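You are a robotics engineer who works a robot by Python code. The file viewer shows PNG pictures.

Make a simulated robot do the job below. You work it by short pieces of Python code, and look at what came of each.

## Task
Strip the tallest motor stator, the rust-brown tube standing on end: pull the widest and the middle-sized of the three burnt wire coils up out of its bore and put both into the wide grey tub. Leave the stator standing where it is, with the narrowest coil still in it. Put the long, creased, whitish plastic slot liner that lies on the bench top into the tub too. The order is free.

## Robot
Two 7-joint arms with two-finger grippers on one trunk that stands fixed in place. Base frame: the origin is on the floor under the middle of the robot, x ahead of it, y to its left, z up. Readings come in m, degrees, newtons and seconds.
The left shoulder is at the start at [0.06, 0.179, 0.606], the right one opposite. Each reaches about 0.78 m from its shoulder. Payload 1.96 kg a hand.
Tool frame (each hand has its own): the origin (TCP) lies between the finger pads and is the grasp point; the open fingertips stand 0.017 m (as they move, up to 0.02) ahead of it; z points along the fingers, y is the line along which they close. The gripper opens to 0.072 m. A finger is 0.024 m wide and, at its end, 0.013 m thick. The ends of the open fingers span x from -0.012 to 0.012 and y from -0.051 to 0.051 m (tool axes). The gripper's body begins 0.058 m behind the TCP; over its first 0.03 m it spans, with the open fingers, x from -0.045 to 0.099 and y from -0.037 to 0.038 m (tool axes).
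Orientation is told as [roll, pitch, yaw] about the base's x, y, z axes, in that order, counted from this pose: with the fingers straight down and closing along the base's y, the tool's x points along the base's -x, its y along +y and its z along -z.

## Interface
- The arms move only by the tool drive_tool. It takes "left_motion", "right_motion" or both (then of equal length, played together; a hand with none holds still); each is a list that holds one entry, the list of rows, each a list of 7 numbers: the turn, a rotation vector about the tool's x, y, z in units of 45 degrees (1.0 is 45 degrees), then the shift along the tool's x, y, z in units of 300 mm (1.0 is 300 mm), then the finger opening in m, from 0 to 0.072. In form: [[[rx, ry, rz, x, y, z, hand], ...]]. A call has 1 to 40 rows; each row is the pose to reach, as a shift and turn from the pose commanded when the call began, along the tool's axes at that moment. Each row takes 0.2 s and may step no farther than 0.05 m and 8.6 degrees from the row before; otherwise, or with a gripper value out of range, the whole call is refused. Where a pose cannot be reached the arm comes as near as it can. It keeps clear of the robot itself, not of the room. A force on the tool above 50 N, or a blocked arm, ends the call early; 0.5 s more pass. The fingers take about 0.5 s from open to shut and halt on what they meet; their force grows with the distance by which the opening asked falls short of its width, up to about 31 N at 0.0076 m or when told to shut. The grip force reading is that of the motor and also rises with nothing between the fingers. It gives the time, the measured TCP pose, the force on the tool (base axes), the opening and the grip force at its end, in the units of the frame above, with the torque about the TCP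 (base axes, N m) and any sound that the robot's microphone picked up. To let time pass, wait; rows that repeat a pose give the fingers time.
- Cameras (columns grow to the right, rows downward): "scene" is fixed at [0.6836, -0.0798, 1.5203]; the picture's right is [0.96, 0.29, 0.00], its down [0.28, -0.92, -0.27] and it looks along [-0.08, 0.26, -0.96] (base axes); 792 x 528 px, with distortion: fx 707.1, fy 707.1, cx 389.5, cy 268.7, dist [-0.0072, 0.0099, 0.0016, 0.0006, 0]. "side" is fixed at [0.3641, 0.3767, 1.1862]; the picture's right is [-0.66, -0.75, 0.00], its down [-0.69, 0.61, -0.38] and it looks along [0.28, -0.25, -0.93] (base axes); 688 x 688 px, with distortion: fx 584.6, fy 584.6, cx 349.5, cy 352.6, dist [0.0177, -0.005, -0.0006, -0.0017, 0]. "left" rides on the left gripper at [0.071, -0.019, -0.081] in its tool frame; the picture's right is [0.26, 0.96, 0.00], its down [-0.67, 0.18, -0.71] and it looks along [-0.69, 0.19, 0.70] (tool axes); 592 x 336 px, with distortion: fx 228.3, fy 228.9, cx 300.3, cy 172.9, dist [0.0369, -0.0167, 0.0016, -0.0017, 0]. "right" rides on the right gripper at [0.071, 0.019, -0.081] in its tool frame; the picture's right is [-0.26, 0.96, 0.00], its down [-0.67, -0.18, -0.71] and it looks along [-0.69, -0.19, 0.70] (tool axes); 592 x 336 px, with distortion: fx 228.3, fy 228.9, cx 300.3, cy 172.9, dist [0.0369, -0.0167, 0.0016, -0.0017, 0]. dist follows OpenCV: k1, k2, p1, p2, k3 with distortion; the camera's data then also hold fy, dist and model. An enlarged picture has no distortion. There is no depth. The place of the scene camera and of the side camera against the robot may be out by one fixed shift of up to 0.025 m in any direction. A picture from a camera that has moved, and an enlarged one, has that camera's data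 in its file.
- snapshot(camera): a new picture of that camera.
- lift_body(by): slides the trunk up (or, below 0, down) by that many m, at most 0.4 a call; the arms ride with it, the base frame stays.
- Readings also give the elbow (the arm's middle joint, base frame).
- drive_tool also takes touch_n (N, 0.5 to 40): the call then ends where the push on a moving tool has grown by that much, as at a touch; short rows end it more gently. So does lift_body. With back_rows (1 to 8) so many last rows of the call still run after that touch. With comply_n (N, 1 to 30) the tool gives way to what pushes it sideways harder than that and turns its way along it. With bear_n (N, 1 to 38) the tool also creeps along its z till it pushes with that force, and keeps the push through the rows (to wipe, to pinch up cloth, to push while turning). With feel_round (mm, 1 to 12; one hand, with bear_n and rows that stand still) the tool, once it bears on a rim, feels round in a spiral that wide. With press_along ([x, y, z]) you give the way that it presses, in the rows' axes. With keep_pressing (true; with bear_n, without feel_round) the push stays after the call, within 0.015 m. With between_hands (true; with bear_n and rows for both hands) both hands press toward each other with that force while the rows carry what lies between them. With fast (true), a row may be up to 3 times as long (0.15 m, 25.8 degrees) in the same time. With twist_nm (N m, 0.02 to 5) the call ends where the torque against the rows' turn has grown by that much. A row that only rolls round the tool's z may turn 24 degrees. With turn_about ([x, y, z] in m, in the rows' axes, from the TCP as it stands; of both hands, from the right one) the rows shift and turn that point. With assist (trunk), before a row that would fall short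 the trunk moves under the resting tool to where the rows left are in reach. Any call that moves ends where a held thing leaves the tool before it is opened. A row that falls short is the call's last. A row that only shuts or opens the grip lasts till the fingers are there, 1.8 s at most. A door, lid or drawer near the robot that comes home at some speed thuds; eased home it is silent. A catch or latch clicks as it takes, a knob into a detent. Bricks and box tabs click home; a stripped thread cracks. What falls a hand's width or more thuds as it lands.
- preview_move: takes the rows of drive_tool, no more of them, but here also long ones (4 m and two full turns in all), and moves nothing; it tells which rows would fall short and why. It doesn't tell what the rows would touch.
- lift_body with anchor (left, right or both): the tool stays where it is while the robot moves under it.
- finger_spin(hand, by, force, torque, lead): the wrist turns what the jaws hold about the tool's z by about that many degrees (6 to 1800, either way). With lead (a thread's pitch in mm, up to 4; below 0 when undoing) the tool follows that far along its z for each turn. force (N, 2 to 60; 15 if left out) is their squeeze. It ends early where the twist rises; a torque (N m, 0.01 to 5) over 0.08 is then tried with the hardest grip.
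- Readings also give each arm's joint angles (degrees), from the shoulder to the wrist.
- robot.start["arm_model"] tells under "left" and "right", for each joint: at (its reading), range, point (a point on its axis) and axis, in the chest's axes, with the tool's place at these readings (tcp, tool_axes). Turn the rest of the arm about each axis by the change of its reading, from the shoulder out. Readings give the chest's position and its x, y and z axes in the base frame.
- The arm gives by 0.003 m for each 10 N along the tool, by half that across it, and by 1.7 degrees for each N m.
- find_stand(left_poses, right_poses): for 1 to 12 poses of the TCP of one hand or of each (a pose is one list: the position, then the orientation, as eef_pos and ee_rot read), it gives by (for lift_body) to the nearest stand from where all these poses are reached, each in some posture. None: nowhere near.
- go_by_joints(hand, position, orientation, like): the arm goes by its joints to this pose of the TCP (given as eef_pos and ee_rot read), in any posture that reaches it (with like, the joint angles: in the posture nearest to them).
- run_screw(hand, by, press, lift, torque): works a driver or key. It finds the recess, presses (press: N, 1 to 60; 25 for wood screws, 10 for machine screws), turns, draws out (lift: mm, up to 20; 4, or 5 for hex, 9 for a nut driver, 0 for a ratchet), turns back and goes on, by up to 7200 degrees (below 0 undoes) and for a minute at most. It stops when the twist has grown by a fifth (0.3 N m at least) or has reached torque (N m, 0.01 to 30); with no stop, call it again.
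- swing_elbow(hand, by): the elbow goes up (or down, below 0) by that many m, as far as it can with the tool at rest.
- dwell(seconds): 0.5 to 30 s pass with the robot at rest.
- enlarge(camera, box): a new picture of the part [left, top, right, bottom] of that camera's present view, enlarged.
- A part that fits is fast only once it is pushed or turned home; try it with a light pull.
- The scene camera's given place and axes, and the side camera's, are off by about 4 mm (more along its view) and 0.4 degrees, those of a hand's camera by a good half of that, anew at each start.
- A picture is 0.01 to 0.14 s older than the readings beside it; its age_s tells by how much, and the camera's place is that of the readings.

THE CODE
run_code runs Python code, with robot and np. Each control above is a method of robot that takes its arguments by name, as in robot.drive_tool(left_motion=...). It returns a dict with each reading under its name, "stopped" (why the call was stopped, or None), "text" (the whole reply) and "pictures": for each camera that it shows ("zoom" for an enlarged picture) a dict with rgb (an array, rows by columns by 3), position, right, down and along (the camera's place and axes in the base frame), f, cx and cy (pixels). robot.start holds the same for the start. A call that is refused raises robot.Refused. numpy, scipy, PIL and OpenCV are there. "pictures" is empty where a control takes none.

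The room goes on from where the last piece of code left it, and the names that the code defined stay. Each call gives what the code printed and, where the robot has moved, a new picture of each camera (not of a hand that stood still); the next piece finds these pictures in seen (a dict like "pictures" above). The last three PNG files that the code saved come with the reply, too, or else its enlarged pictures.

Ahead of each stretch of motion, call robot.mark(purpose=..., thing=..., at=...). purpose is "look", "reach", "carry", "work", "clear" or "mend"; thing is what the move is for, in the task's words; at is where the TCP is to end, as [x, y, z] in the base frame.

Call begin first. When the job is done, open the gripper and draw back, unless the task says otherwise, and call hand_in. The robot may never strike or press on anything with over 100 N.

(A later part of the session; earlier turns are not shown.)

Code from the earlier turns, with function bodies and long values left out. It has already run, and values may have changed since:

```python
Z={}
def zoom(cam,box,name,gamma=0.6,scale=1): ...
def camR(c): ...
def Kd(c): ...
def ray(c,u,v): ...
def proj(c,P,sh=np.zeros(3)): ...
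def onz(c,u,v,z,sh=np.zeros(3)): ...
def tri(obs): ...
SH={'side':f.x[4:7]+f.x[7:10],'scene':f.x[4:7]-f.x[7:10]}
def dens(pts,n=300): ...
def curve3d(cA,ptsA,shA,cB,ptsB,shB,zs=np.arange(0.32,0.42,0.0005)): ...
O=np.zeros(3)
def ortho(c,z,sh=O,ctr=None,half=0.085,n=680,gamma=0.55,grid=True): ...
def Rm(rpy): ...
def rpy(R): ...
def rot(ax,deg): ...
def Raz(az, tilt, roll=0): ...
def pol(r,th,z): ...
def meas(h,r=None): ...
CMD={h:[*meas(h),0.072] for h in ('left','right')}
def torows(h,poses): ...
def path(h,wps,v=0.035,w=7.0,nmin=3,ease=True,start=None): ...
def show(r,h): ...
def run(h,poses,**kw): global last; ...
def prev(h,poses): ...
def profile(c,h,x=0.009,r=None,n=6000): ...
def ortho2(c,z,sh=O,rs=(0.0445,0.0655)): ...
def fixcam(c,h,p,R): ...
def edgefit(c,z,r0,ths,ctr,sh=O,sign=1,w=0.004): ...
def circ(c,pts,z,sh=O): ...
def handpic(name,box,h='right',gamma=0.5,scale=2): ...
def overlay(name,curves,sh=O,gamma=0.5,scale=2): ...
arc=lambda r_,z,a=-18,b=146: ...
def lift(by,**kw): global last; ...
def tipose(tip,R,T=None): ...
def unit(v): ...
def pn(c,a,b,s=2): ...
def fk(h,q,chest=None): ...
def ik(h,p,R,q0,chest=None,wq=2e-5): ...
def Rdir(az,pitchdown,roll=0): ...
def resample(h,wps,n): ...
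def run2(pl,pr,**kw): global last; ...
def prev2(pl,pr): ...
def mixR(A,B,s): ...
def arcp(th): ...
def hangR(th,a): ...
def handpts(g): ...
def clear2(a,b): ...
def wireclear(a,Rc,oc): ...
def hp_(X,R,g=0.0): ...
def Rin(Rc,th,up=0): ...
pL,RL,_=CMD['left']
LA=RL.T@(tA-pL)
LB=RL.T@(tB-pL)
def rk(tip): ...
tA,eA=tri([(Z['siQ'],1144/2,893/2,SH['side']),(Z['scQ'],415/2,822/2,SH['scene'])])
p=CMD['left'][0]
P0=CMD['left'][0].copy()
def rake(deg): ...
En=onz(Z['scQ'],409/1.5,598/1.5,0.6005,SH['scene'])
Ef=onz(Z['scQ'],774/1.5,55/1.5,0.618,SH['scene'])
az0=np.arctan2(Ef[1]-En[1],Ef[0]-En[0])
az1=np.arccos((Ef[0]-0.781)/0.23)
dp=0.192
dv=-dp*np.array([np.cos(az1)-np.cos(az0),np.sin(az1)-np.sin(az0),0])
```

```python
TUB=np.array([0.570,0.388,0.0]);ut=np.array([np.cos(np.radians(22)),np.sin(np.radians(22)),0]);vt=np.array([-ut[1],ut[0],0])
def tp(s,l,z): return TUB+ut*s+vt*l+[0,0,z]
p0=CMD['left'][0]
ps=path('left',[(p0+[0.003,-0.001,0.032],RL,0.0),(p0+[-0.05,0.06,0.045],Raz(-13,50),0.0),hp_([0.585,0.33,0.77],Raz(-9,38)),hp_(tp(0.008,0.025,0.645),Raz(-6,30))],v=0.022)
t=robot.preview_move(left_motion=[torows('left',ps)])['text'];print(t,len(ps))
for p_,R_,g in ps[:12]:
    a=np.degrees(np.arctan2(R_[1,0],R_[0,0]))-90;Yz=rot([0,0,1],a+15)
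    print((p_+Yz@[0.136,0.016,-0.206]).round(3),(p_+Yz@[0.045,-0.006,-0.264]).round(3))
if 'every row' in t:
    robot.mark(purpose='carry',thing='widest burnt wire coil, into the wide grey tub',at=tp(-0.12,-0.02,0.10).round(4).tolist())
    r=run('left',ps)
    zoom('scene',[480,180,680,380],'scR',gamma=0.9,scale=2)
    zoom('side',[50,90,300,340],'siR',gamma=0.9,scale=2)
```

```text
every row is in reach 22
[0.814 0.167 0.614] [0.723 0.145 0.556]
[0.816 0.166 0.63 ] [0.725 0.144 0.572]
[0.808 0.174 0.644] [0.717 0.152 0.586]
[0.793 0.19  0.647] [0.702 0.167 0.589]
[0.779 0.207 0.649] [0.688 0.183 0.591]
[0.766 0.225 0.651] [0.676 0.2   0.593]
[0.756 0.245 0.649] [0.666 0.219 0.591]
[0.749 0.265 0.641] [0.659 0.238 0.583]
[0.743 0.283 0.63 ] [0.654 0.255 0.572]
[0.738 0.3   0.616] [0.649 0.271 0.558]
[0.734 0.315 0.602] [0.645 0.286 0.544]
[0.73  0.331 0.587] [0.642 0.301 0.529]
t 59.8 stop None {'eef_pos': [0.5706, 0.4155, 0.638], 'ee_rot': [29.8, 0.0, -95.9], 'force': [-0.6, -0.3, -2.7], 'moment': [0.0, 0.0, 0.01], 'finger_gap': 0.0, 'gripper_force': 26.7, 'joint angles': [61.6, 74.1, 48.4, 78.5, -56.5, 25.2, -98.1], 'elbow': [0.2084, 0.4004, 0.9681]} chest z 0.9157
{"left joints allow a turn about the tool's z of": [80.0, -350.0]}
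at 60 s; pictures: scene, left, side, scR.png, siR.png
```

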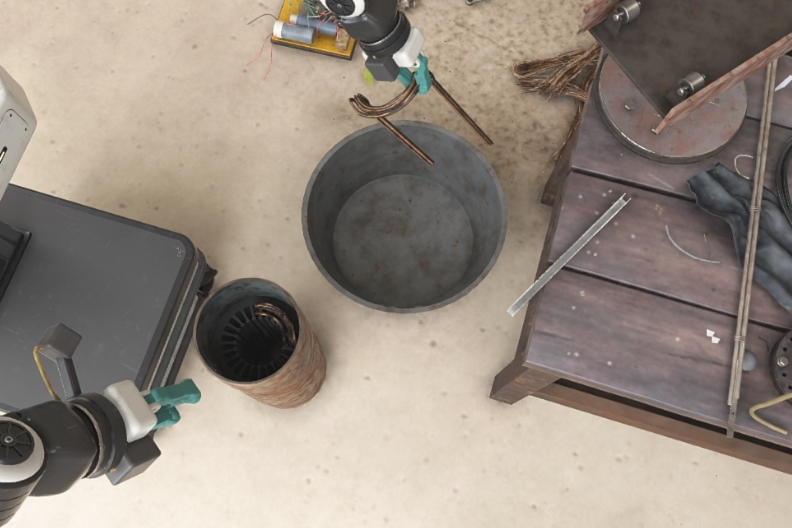

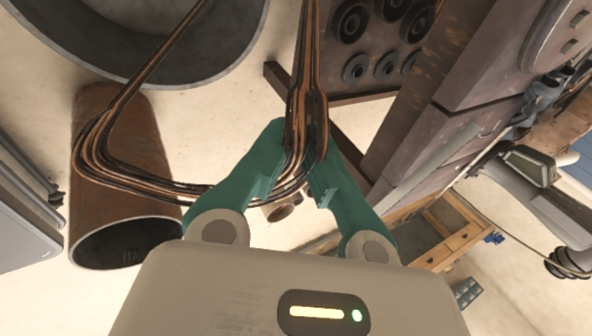

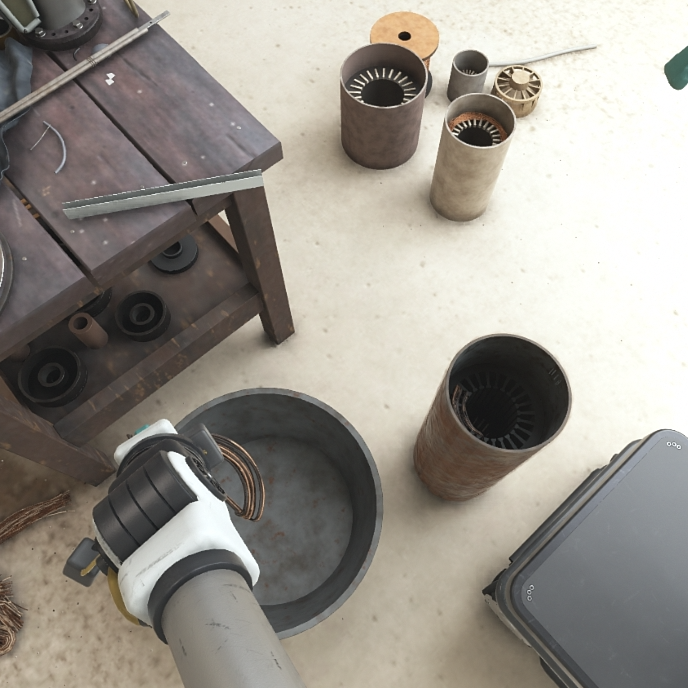

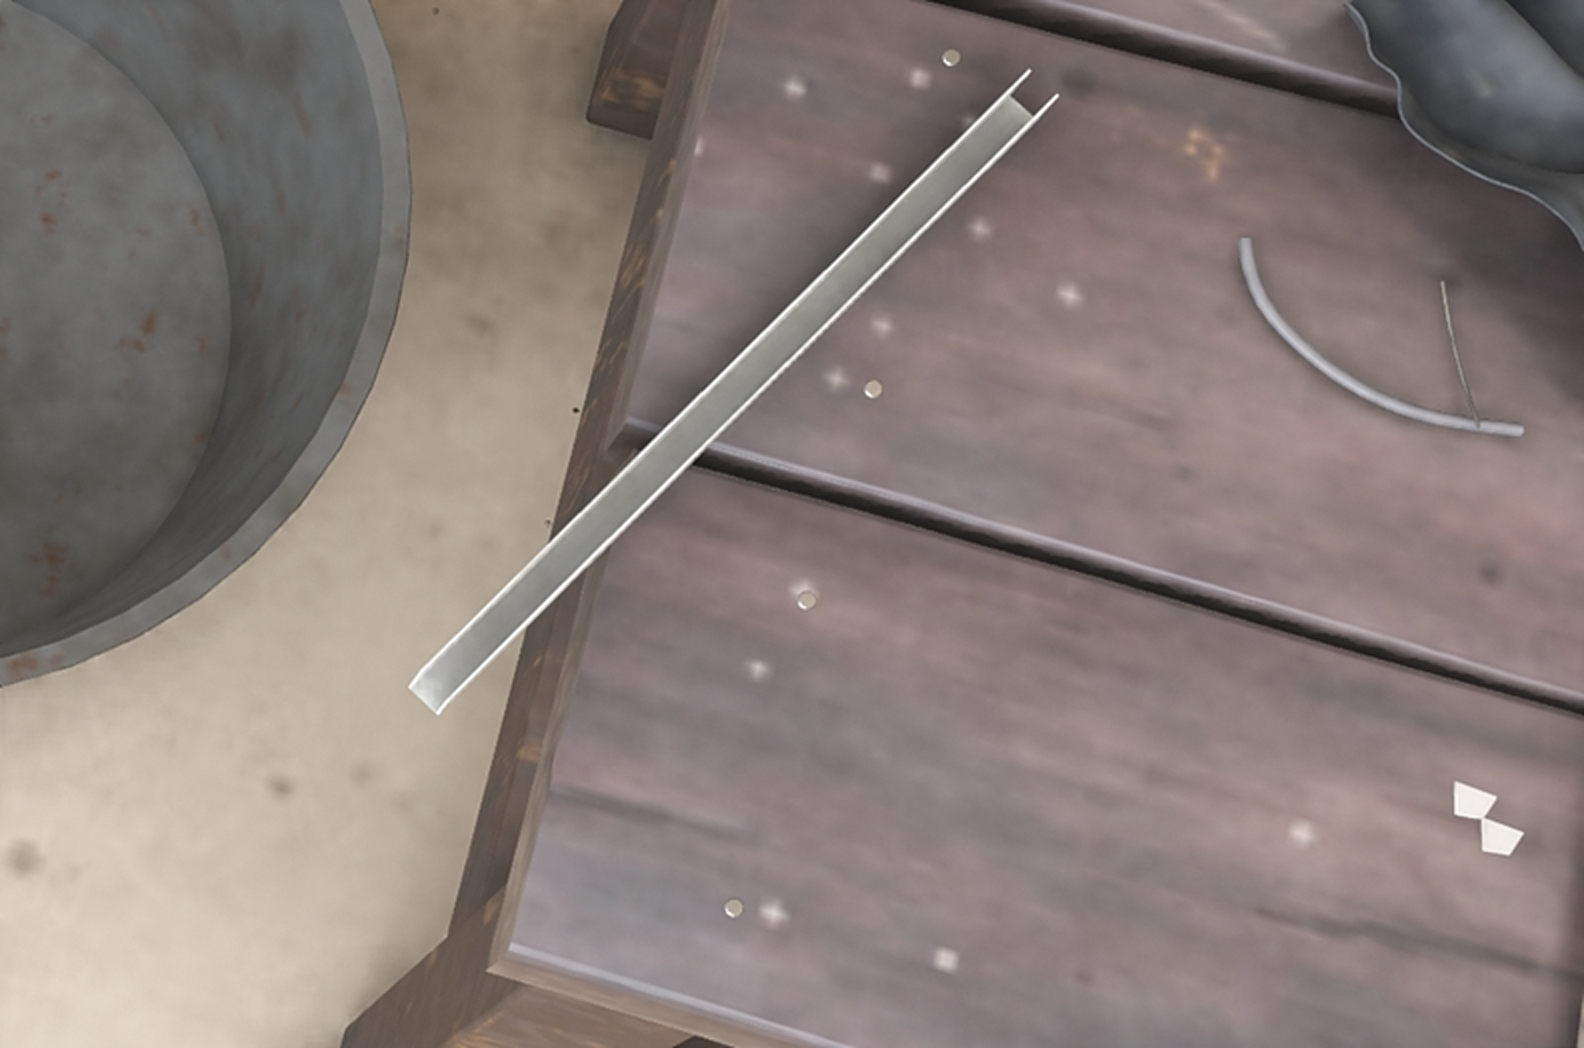

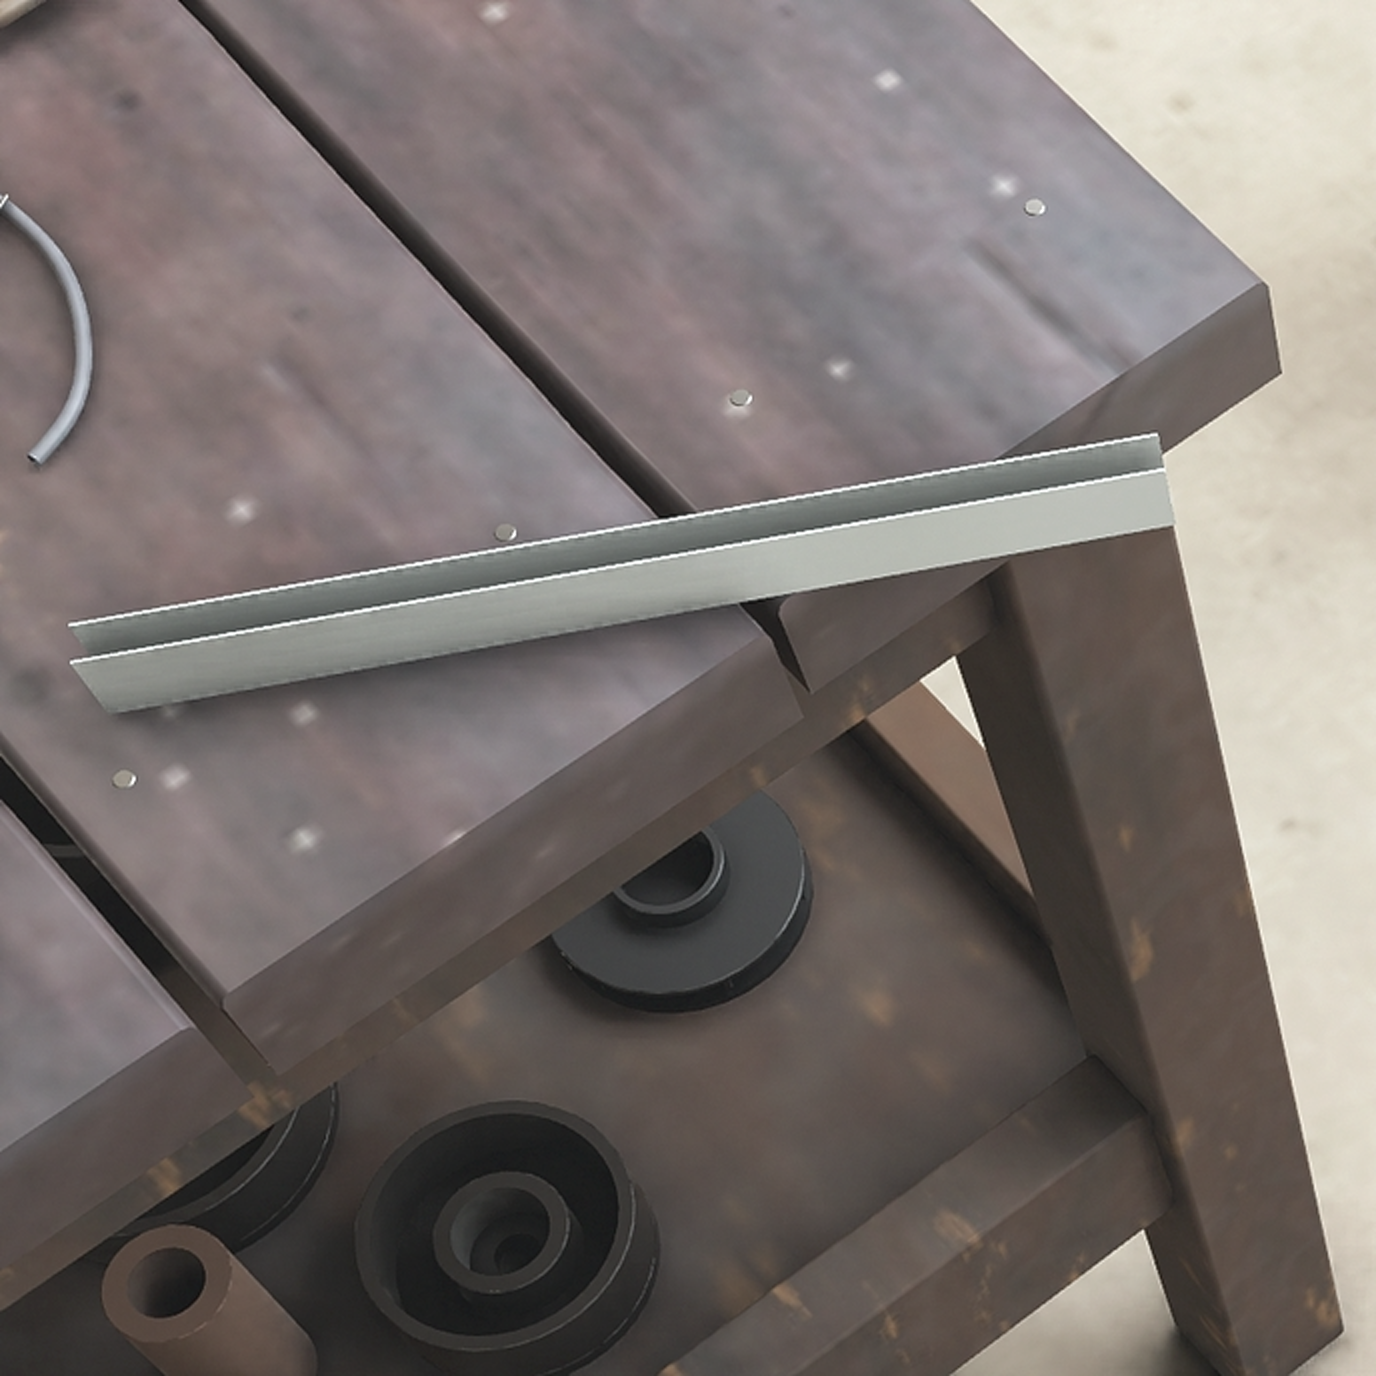

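```python
LN={}
for k,(a,b) in {'far L top':((1030,70),(71,661)),'far R top':((1058,95),(69,624)),'near L top':((422,670),(1165,468)),'near R top':((450,695),(1158,434)),'near L bot':((409,686),(1174,524))}.items():
    LN[k],e=tri([(Z['scR'],a[0]/2,a[1]/2,SH['scene']),(Z['siR'],b[0]/2,b[1]/2,SH['side'])]);print(k,LN[k].round(4),e)
def onsph(c,u,v,ctr,d,sh):
    r_=ray(c,u,v);o=np.array(c['position'])+sh-ctr;b=o@r_;return ctr+o+r_*(-b+np.sqrt(b*b-o@o+d*d))
p=CMD['left'][0]
tA=onsph(seen['scene'],432,163,p,np.linalg.norm(LA),SH['scene']);tB=onsph(seen['scene'],491,143,p,np.linalg.norm(LB),SH['scene'])
for X in (tA,tB): print(X.round(3),'s,l',((X-TUB)@ut).round(3),((X-TUB)@vt).round(3))
if np.linalg.norm((tB-TUB)[:2])<0.16 and tA[2]-0.335>0.02:
    r=lift(-0.335);show(r,'left')
```

```text
far L top [0.8886 0.3421 0.6183] [0.0013, 0.0013]
far R top [0.897  0.3375 0.6181] [0.0014, 0.0014]
near L top [0.777  0.1415 0.6189] [0.0009, 0.0009]
near R top [0.785  0.1373 0.6191] [0.0007, 0.0007]
near L bot [0.7771 0.1418 0.6003] [0.0013, 0.0013]
[0.608 0.417 0.374] s,l 0.046 0.013
[0.697 0.456 0.429] s,l 0.143 0.016
t 64.4 stop None {'eef_pos': [0.4694, -0.1007, 0.4957], 'ee_rot': [31.9, 0.2, -35.1], 'force': [0.5, -0.1, 1.2], 'moment': [-0.02, 0.0, 0.02], 'finger_gap': 0.02, 'gripper_force': 0.0, 'joint angles': [22.4, 13.8, 23.5, 118.6, 37.1, 35.4, 6.6], 'elbow': [0.155, -0.202, 0.8335]} chest z 0.5814
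-0.33429999999999993 [ 0.47   -0.1     0.4957] [0.57203039 0.41375834 0.3037718 ] [0.5719, 0.4141, 0.3031]
t 64.4 stop None {'eef_pos': [0.5719, 0.4141, 0.3031], 'ee_rot': [29.8, 0.0, -95.9], 'force': [-0.8, -0.2, -2.7], 'moment': [-0.01, 0.0, 0.02], 'finger_gap': 0.0, 'gripper_force': 25.9, 'joint angles': [61.8, 74.4, 49.0, 78.5, -57.4, 25.6, -97.6], 'elbow': [0.2071, 0.4018, 0.6318]} chest z 0.5814
at 64 s; pictures: scene, right, left, side
```

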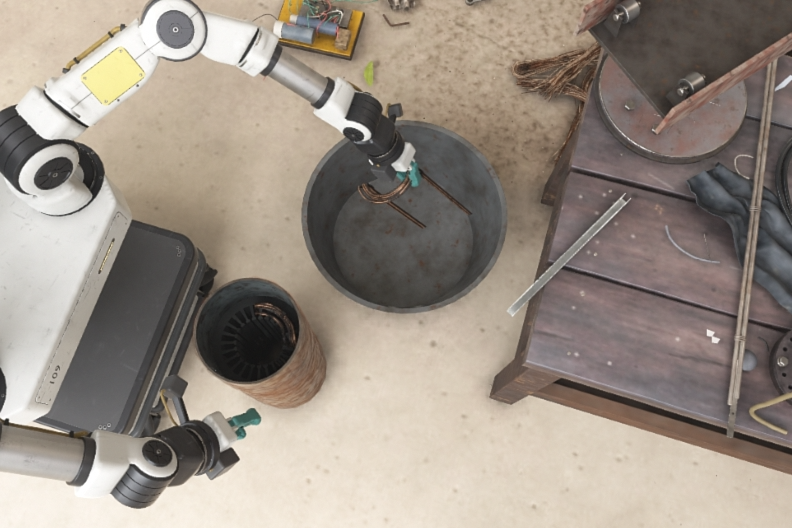

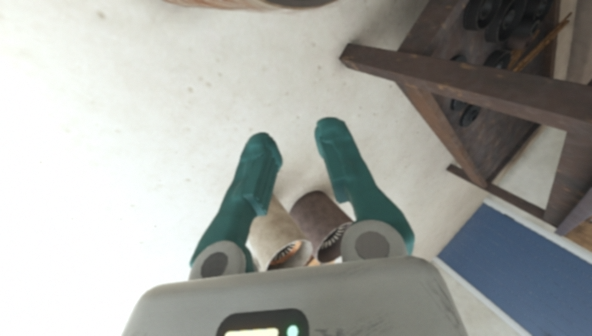

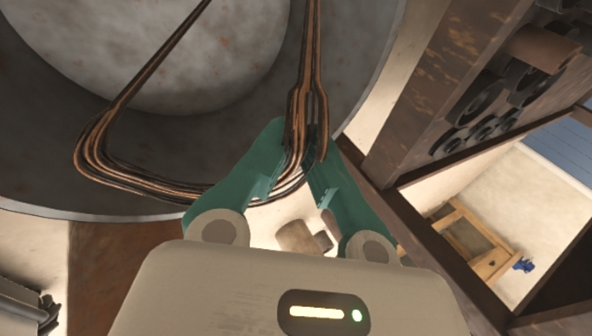

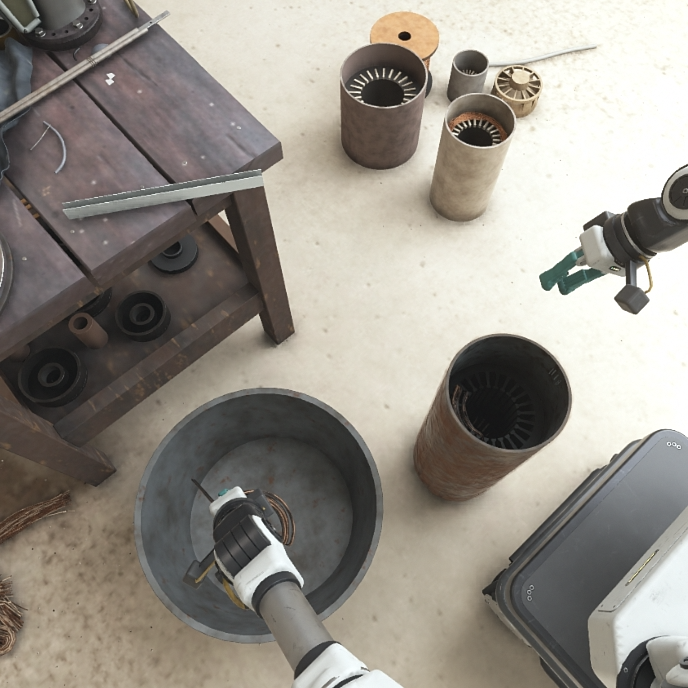

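```python
ps=path('left',[hp_(tp(0.010,0.028,0.280),Raz(-6,30))],v=0.014,ease=False)
ps+=path('left',[hp_(tp(-0.044,0.024,0.265),Raz(-6,28)),hp_(tp(-0.108,0.018,0.230),Raz(-6,25)),hp_(tp(-0.120,0.012,0.175),Raz(-6,21))],v=0.016,start=ps[-1])
t=robot.preview_move(left_motion=[torows('left',ps)])['text'];print(t,len(ps))
if 'every row' in t:
    r=run('left',ps)
    zoom('scene',[295,110,515,320],'scT',gamma=0.7,scale=1.5)
    zoom('side',[130,385,390,645],'siT',gamma=0.7,scale=1.5)
```

```text
every row is in reach 17
t 68.3 stop None {'eef_pos': [0.4559, 0.3534, 0.1678], 'ee_rot': [21.2, -0.1, -95.8], 'force': [-0.7, -0.1, -0.2], 'moment': [0.04, -0.05, 0.02], 'finger_gap': 0.0, 'gripper_force': 26.1, 'joint angles': [39.0, 71.3, 10.8, 95.6, -58.0, -4.9, -74.3], 'elbow': [0.2718, 0.3401, 0.6364]} chest z 0.5814
{"left joints allow a turn about the tool's z of": [170.0, -360.0]}
at 68 s; pictures: scene, left, side, scT.png, siT.png
```

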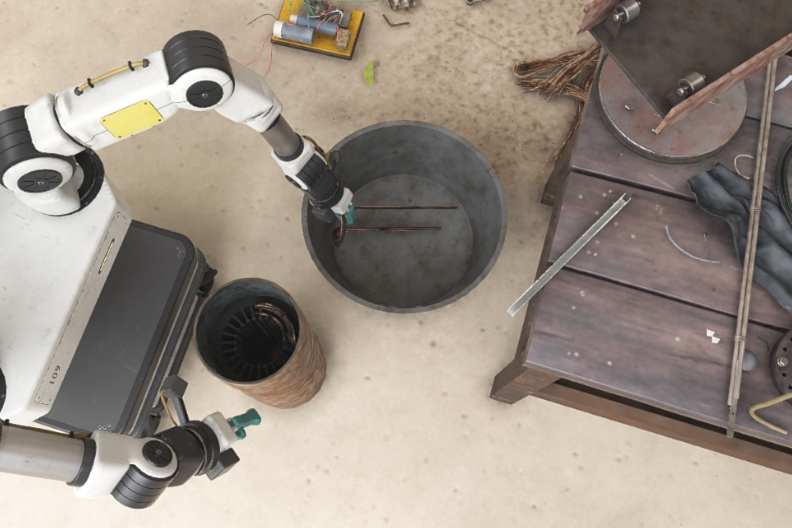

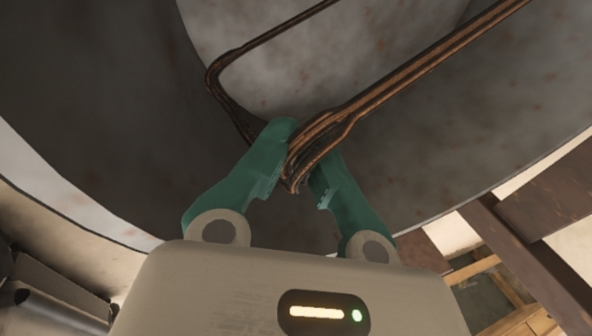

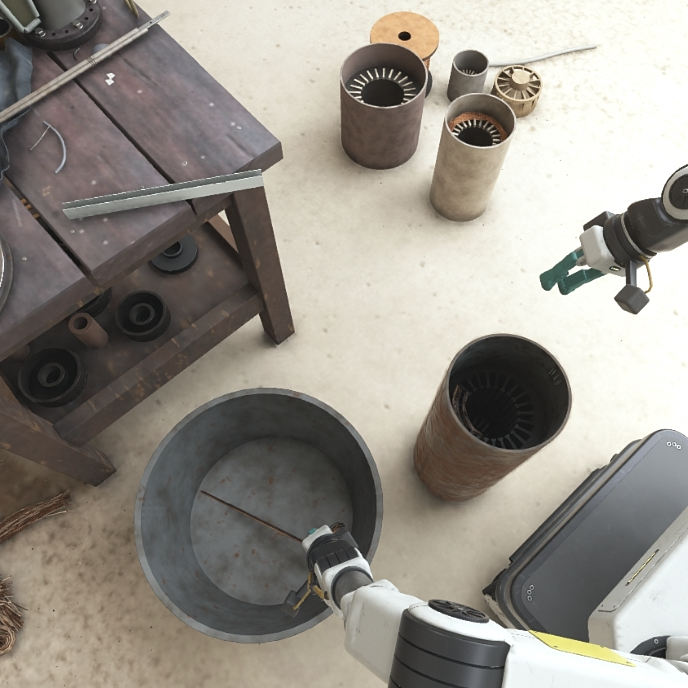

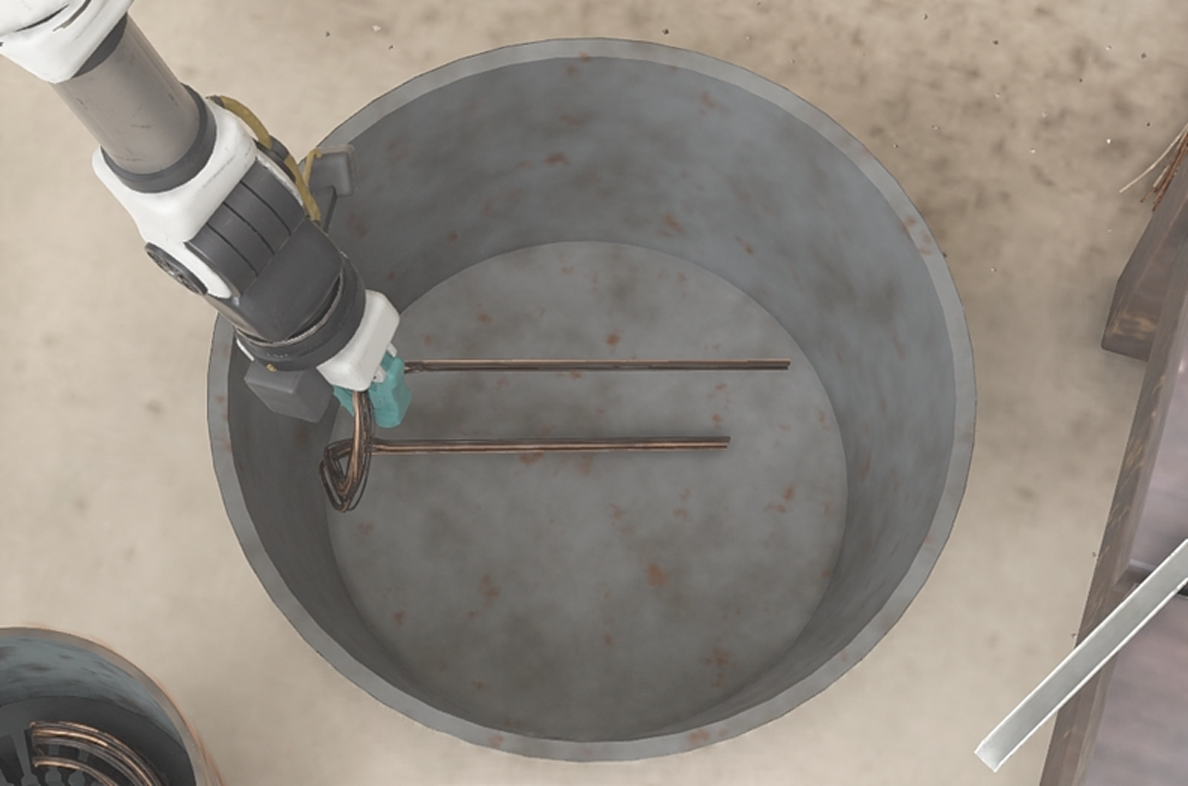

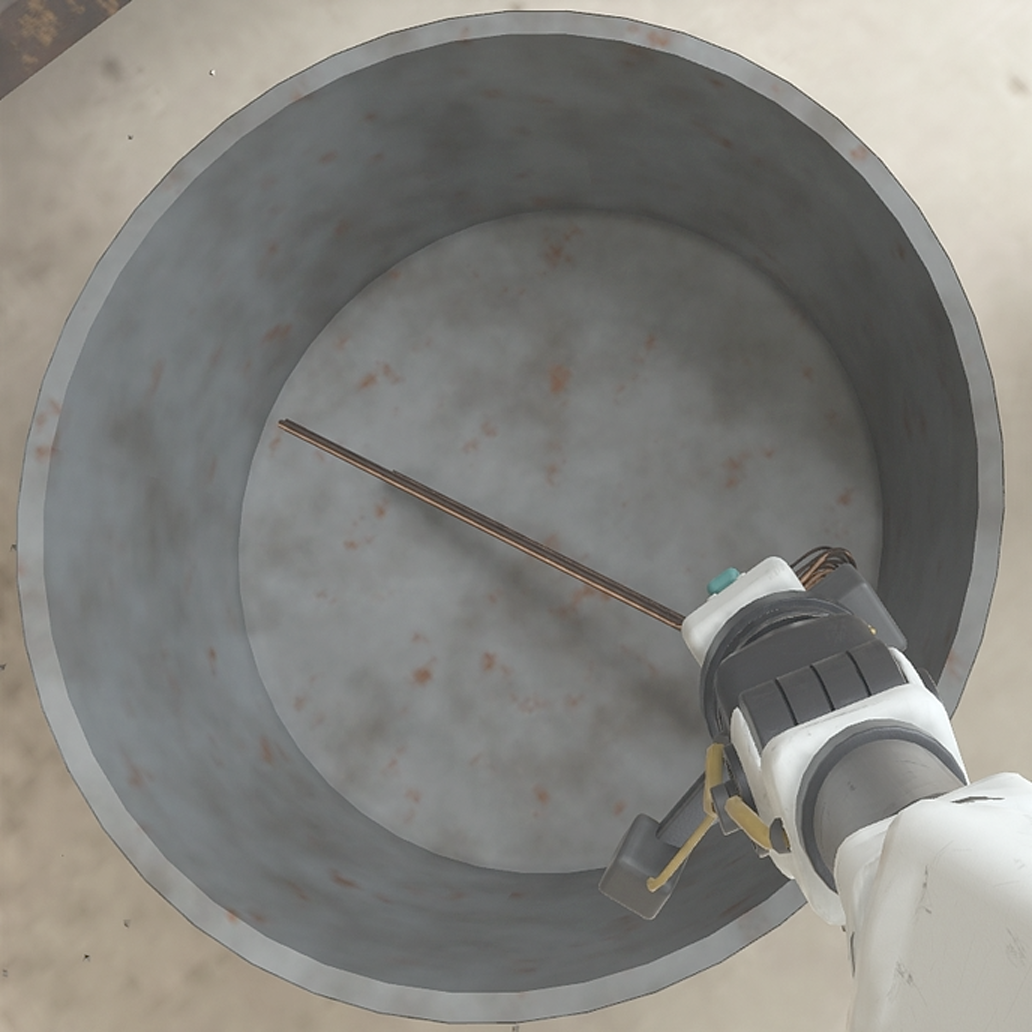

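```python
E=hp_(tp(-0.112,0.022,0.106),Raz(-6,12))
ps=path('left',[E],v=0.014)
def tubclear(a):
    P=handpts(a[2])@a[1].T+a[0];rr=np.hypot(*(P[:,:2]-TUB[:2]).T);zc=np.minimum(P[:,2],0.17)
    d=0.157+(0.197-0.157)*zc/0.17-rr
    return np.where(P[:,2]>0.17,np.hypot(np.maximum(d,0),P[:,2]-0.17),d).min().round(3).item()
print([tubclear(a) for a in ps])
r=run('left',ps)
if not r['stopped']:
    robot.mark(purpose='clear',thing='widest burnt wire coil, left in the tub',at=(E[0]+[0.01,0,0.13]).round(4).tolist())
    ps=[(E[0],E[1],0.036)]
    ps+=path('left',[(E[0]+[0.0,0,0.05],E[1],0.036),(E[0]+[0.03,-0.02,0.16],Raz(-4,25),0.036)],start=ps[-1])
    r=run('left',ps)
    zoom('scene',[295,110,515,320],'scT',gamma=0.7,scale=1.5)
```

```text
[0.038, 0.034, 0.029, 0.027, 0.026, 0.025, 0.025]
t 70.4 stop None {'eef_pos': [0.4587, 0.3651, 0.0976], 'ee_rot': [12.2, -0.1, -96.1], 'force': [-0.6, -0.4, 0.0], 'moment': [-0.02, -0.01, 0.02], 'finger_gap': 0.0, 'gripper_force': 29.8, 'joint angles': [46.8, 89.5, 23.4, 75.4, -61.1, 15.2, -84.8], 'elbow': [0.2555, 0.3668, 0.5488]} chest z 0.5814
{"left joints allow a turn about the tool's z of": [90.0, -350.0]}
t 72.9 stop None {'eef_pos': [0.4896, 0.3453, 0.2573], 'ee_rot': [24.8, 0.0, -94.0], 'force': [-0.2, -0.1, -0.5], 'moment': [0.0, -0.03, 0.0], 'finger_gap': 0.0359, 'gripper_force': 0.1, 'joint angles': [45.3, 58.1, 21.5, 102.9, -58.3, 2.4, -72.9], 'elbow': [0.2417, 0.3469, 0.6983]} chest z 0.5814
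{"left joints allow a turn about the tool's z of": [120.0, -360.0]}
at 73 s; pictures: scene, left, side, scT.png
```

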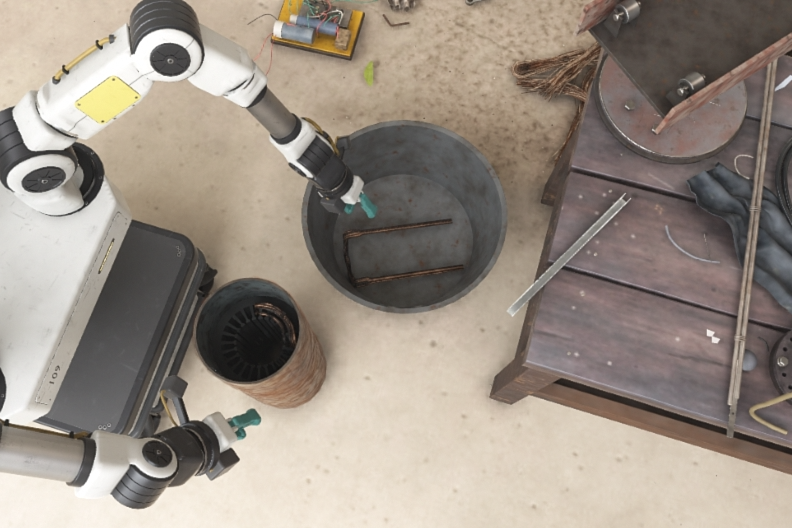

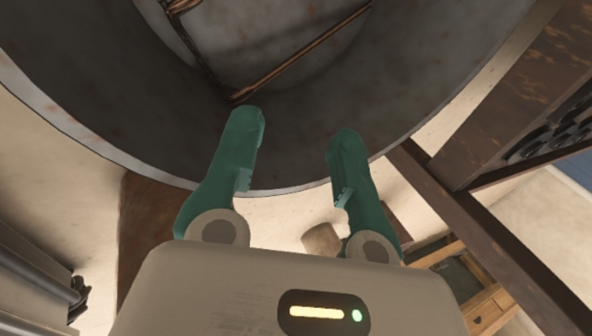

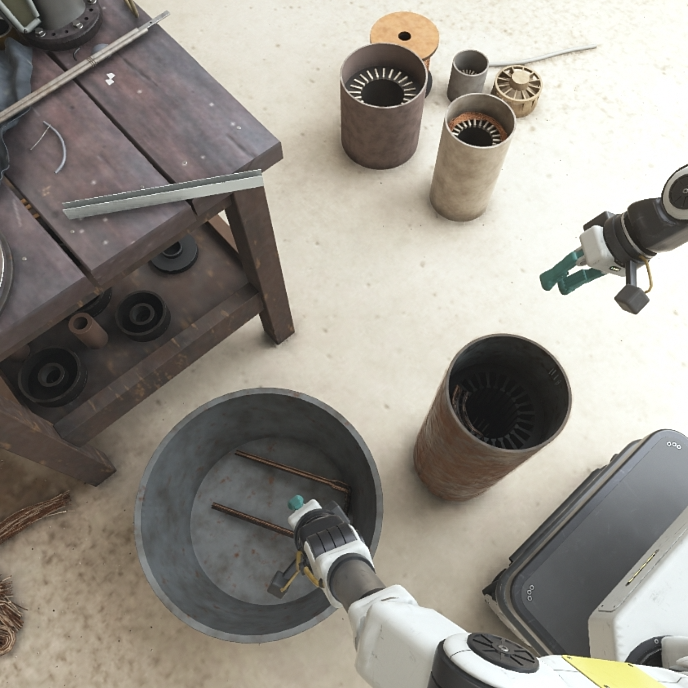

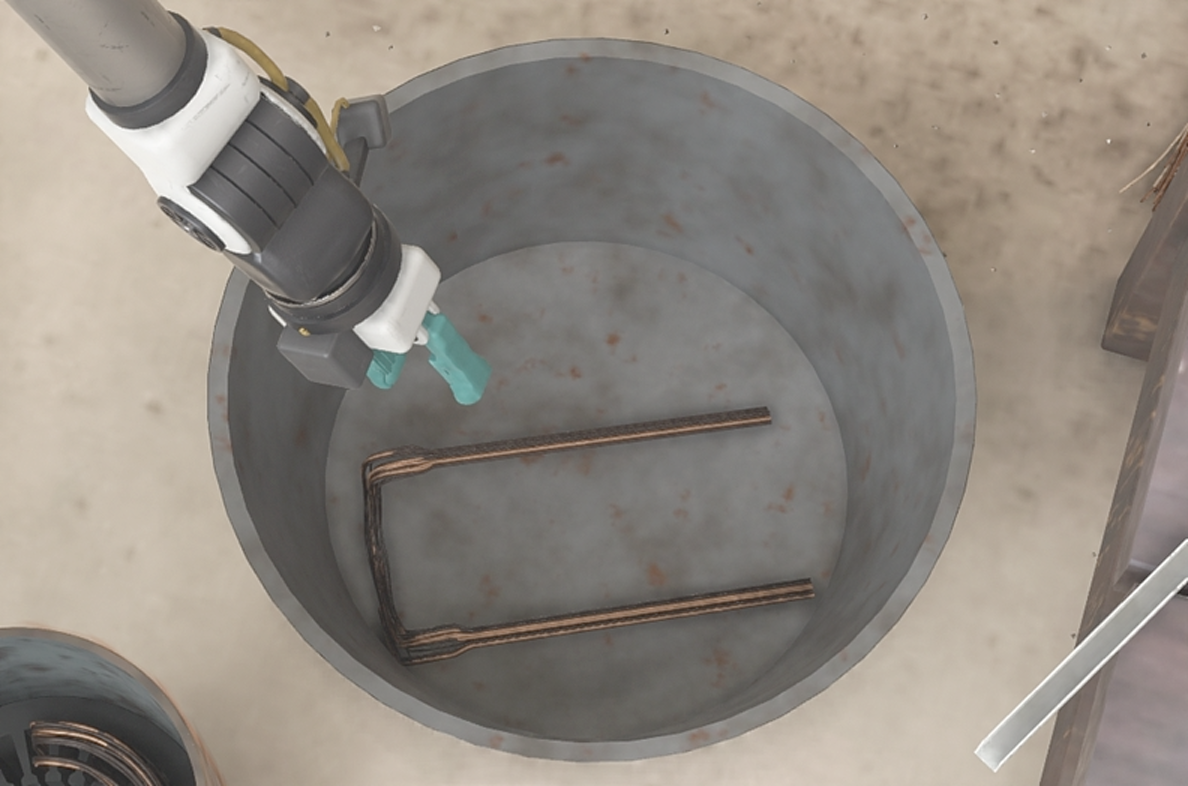

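```python
En=(LN['near L top']+LN['near R top'])/2;Ef=(LN['far L top']+LN['far R top'])/2;En[2]=Ef[2]=0.6097
ul=unit(Ef-En)
RLn=Raz(28,90);GL=En+ul*0.022-RLn[:,2]*0.009
ps=path('left',[([0.60,0.22,0.50],Raz(10,62),0.04),(GL-RLn[:,2]*0.075+[-0.005,0.01,-0.005],Raz(26,88),0.04),(GL-RLn[:,2]*0.045,RLn,0.04)])
def Rlay(az,T): return Raz(az-90,0)@rot([0,1,0],T)
print(Rlay(47,35).round(2))
ex=[(GL,RLn,0.04),(GL+[0,0,0.03],RLn,0),(GL+[-0.17,0.03,0.03],RLn,0),([0.5,0.33,0.35],Rlay(60,40),0),(tp(-0.085,0.022,0.095),Rlay(47,35),0)]
t=robot.preview_move(left_motion=[torows('left',ps+ex)])['text'];print(t,len(ps))
print(min(clear2(a,CMD['right']) for a in ps[-6:]))
if 'every row' in robot.preview_move(left_motion=[torows('left',ps+ex[:3])])['text']:
    robot.mark(purpose='reach',thing='slot liner',at=GL.round(4).tolist())
    r=run('left',ps)
    zoom('scene',[440,260,600,370],'scU',gamma=0.8,scale=1.5)
    zoom('side',[190,120,360,290],'siU',gamma=0.8,scale=1.5)
    zoom('left',[180,0,440,190],'lU',gamma=0.8,scale=2)
    p,R,_=CMD['left']
    ft=np.array([[x,y,0.0195] for x in (-0.007,0.007) for y in (-0.027,0.027)])@R.T+p
    lg=np.array(list(LN.values()))
    for n,sh,s in (('siU',SH['side'],1.5),('scU',SH['scene'],1.5),('lU',O,2)): overlay(n,[(ft,(255,0,0)),(lg,(0,0,255))],sh,0.8,s)
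```

```text
[[ 0.56  0.73  0.39]
 [ 0.6  -0.68  0.42]
 [ 0.57  0.   -0.82]]
every row is in reach 17
0.13059601111231992
t 77.5 stop None {'eef_pos': [0.7433, 0.1331, 0.6098], 'ee_rot': [90.2, 0.0, -61.8], 'force': [-0.2, 0.1, -0.6], 'moment': [0.01, 0.0, -0.01], 'finger_gap': 0.0392, 'gripper_force': 0.0, 'joint angles': [-31.6, 57.0, -31.7, 62.8, 83.6, -36.6, -139.1], 'elbow': [0.2781, 0.0673, 0.703]} chest z 0.581
{"left joints allow a turn about the tool's z of": [30.0, -310.0]}
at 78 s; pictures: scene, left, side, siU_ov.png, scU_ov.png, lU_ov.png
```

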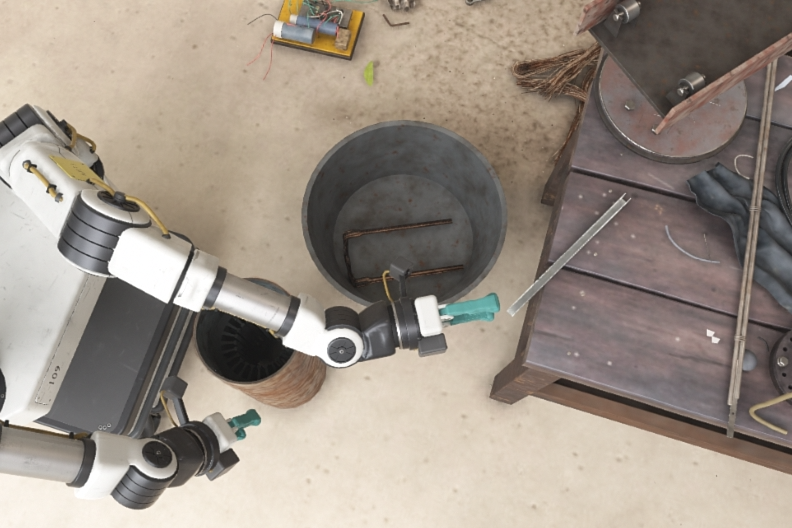

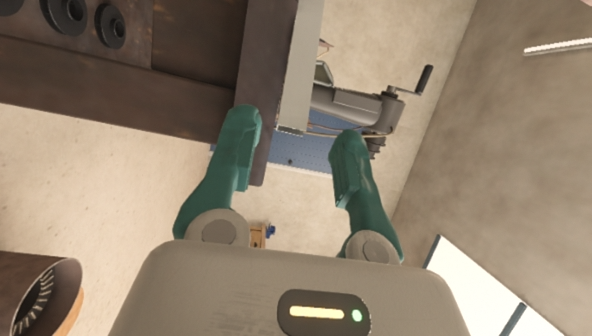

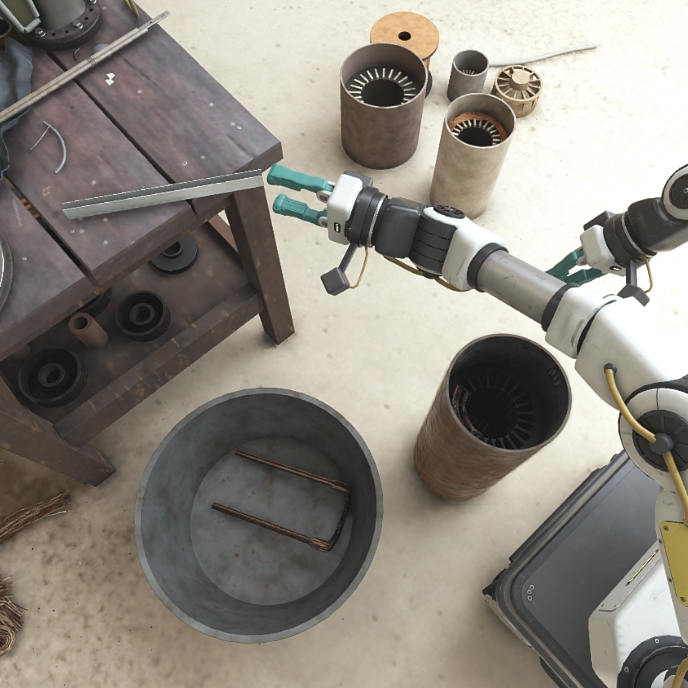

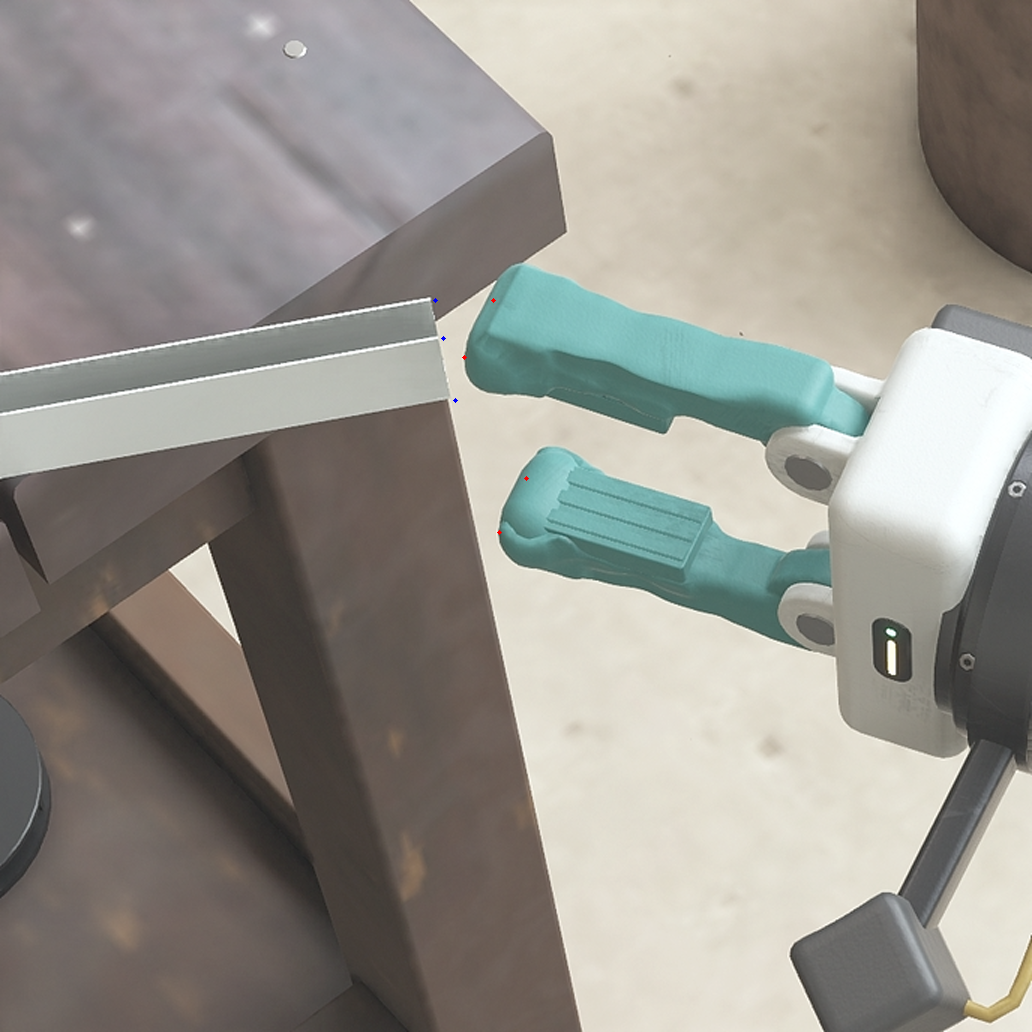

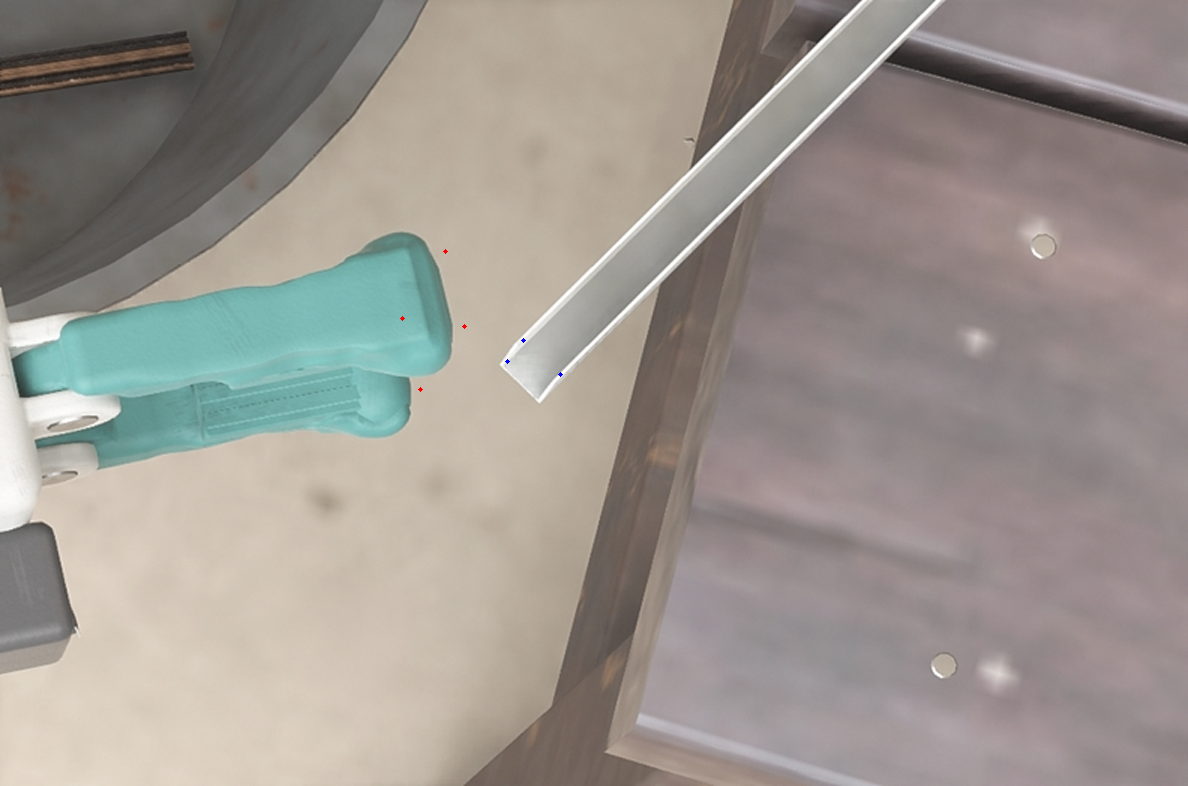

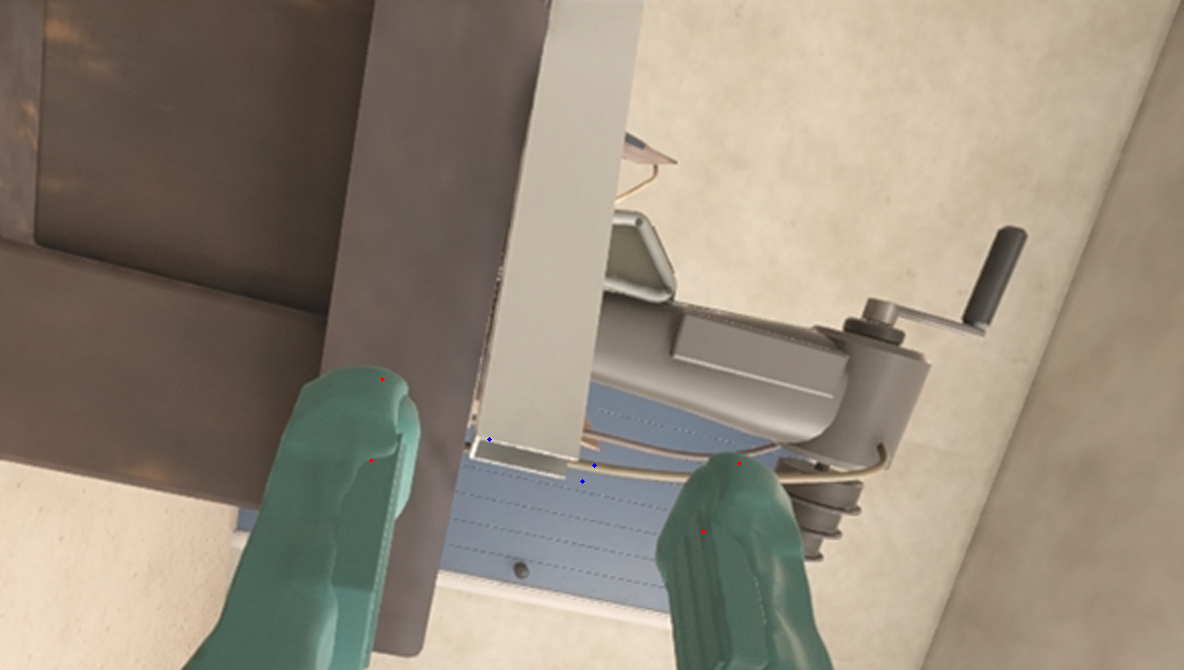

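```python
GL=GL+RLn[:,2]*0.0015+[0,0,-0.0007]
r=run('left',path('left',[(GL,RLn,0.034)],v=0.015)+[(GL,RLn,0.013)])
zoom('side',[170,120,340,290],'siU',gamma=0.8,scale=1.5)
zoom('left',[180,0,440,190],'lU',gamma=0.8,scale=2);
```

```text
t 80.0 stop None {'eef_pos': [0.7828, 0.1545, 0.6092], 'ee_rot': [89.9, 0.1, -61.8], 'force': [-0.5, 0.0, -0.3], 'moment': [-0.05, 0.01, 0.0], 'finger_gap': 0.0179, 'gripper_force': 15.2, 'joint angles': [-21.1, 66.5, -26.1, 42.2, 91.7, -34.4, -152.9], 'elbow': [0.3089, 0.0981, 0.6608]} chest z 0.581
{"left joints allow a turn about the tool's z of": [20.0, -330.0]}
at 80 s; pictures: scene, left, side, siU.png, lU.png
```

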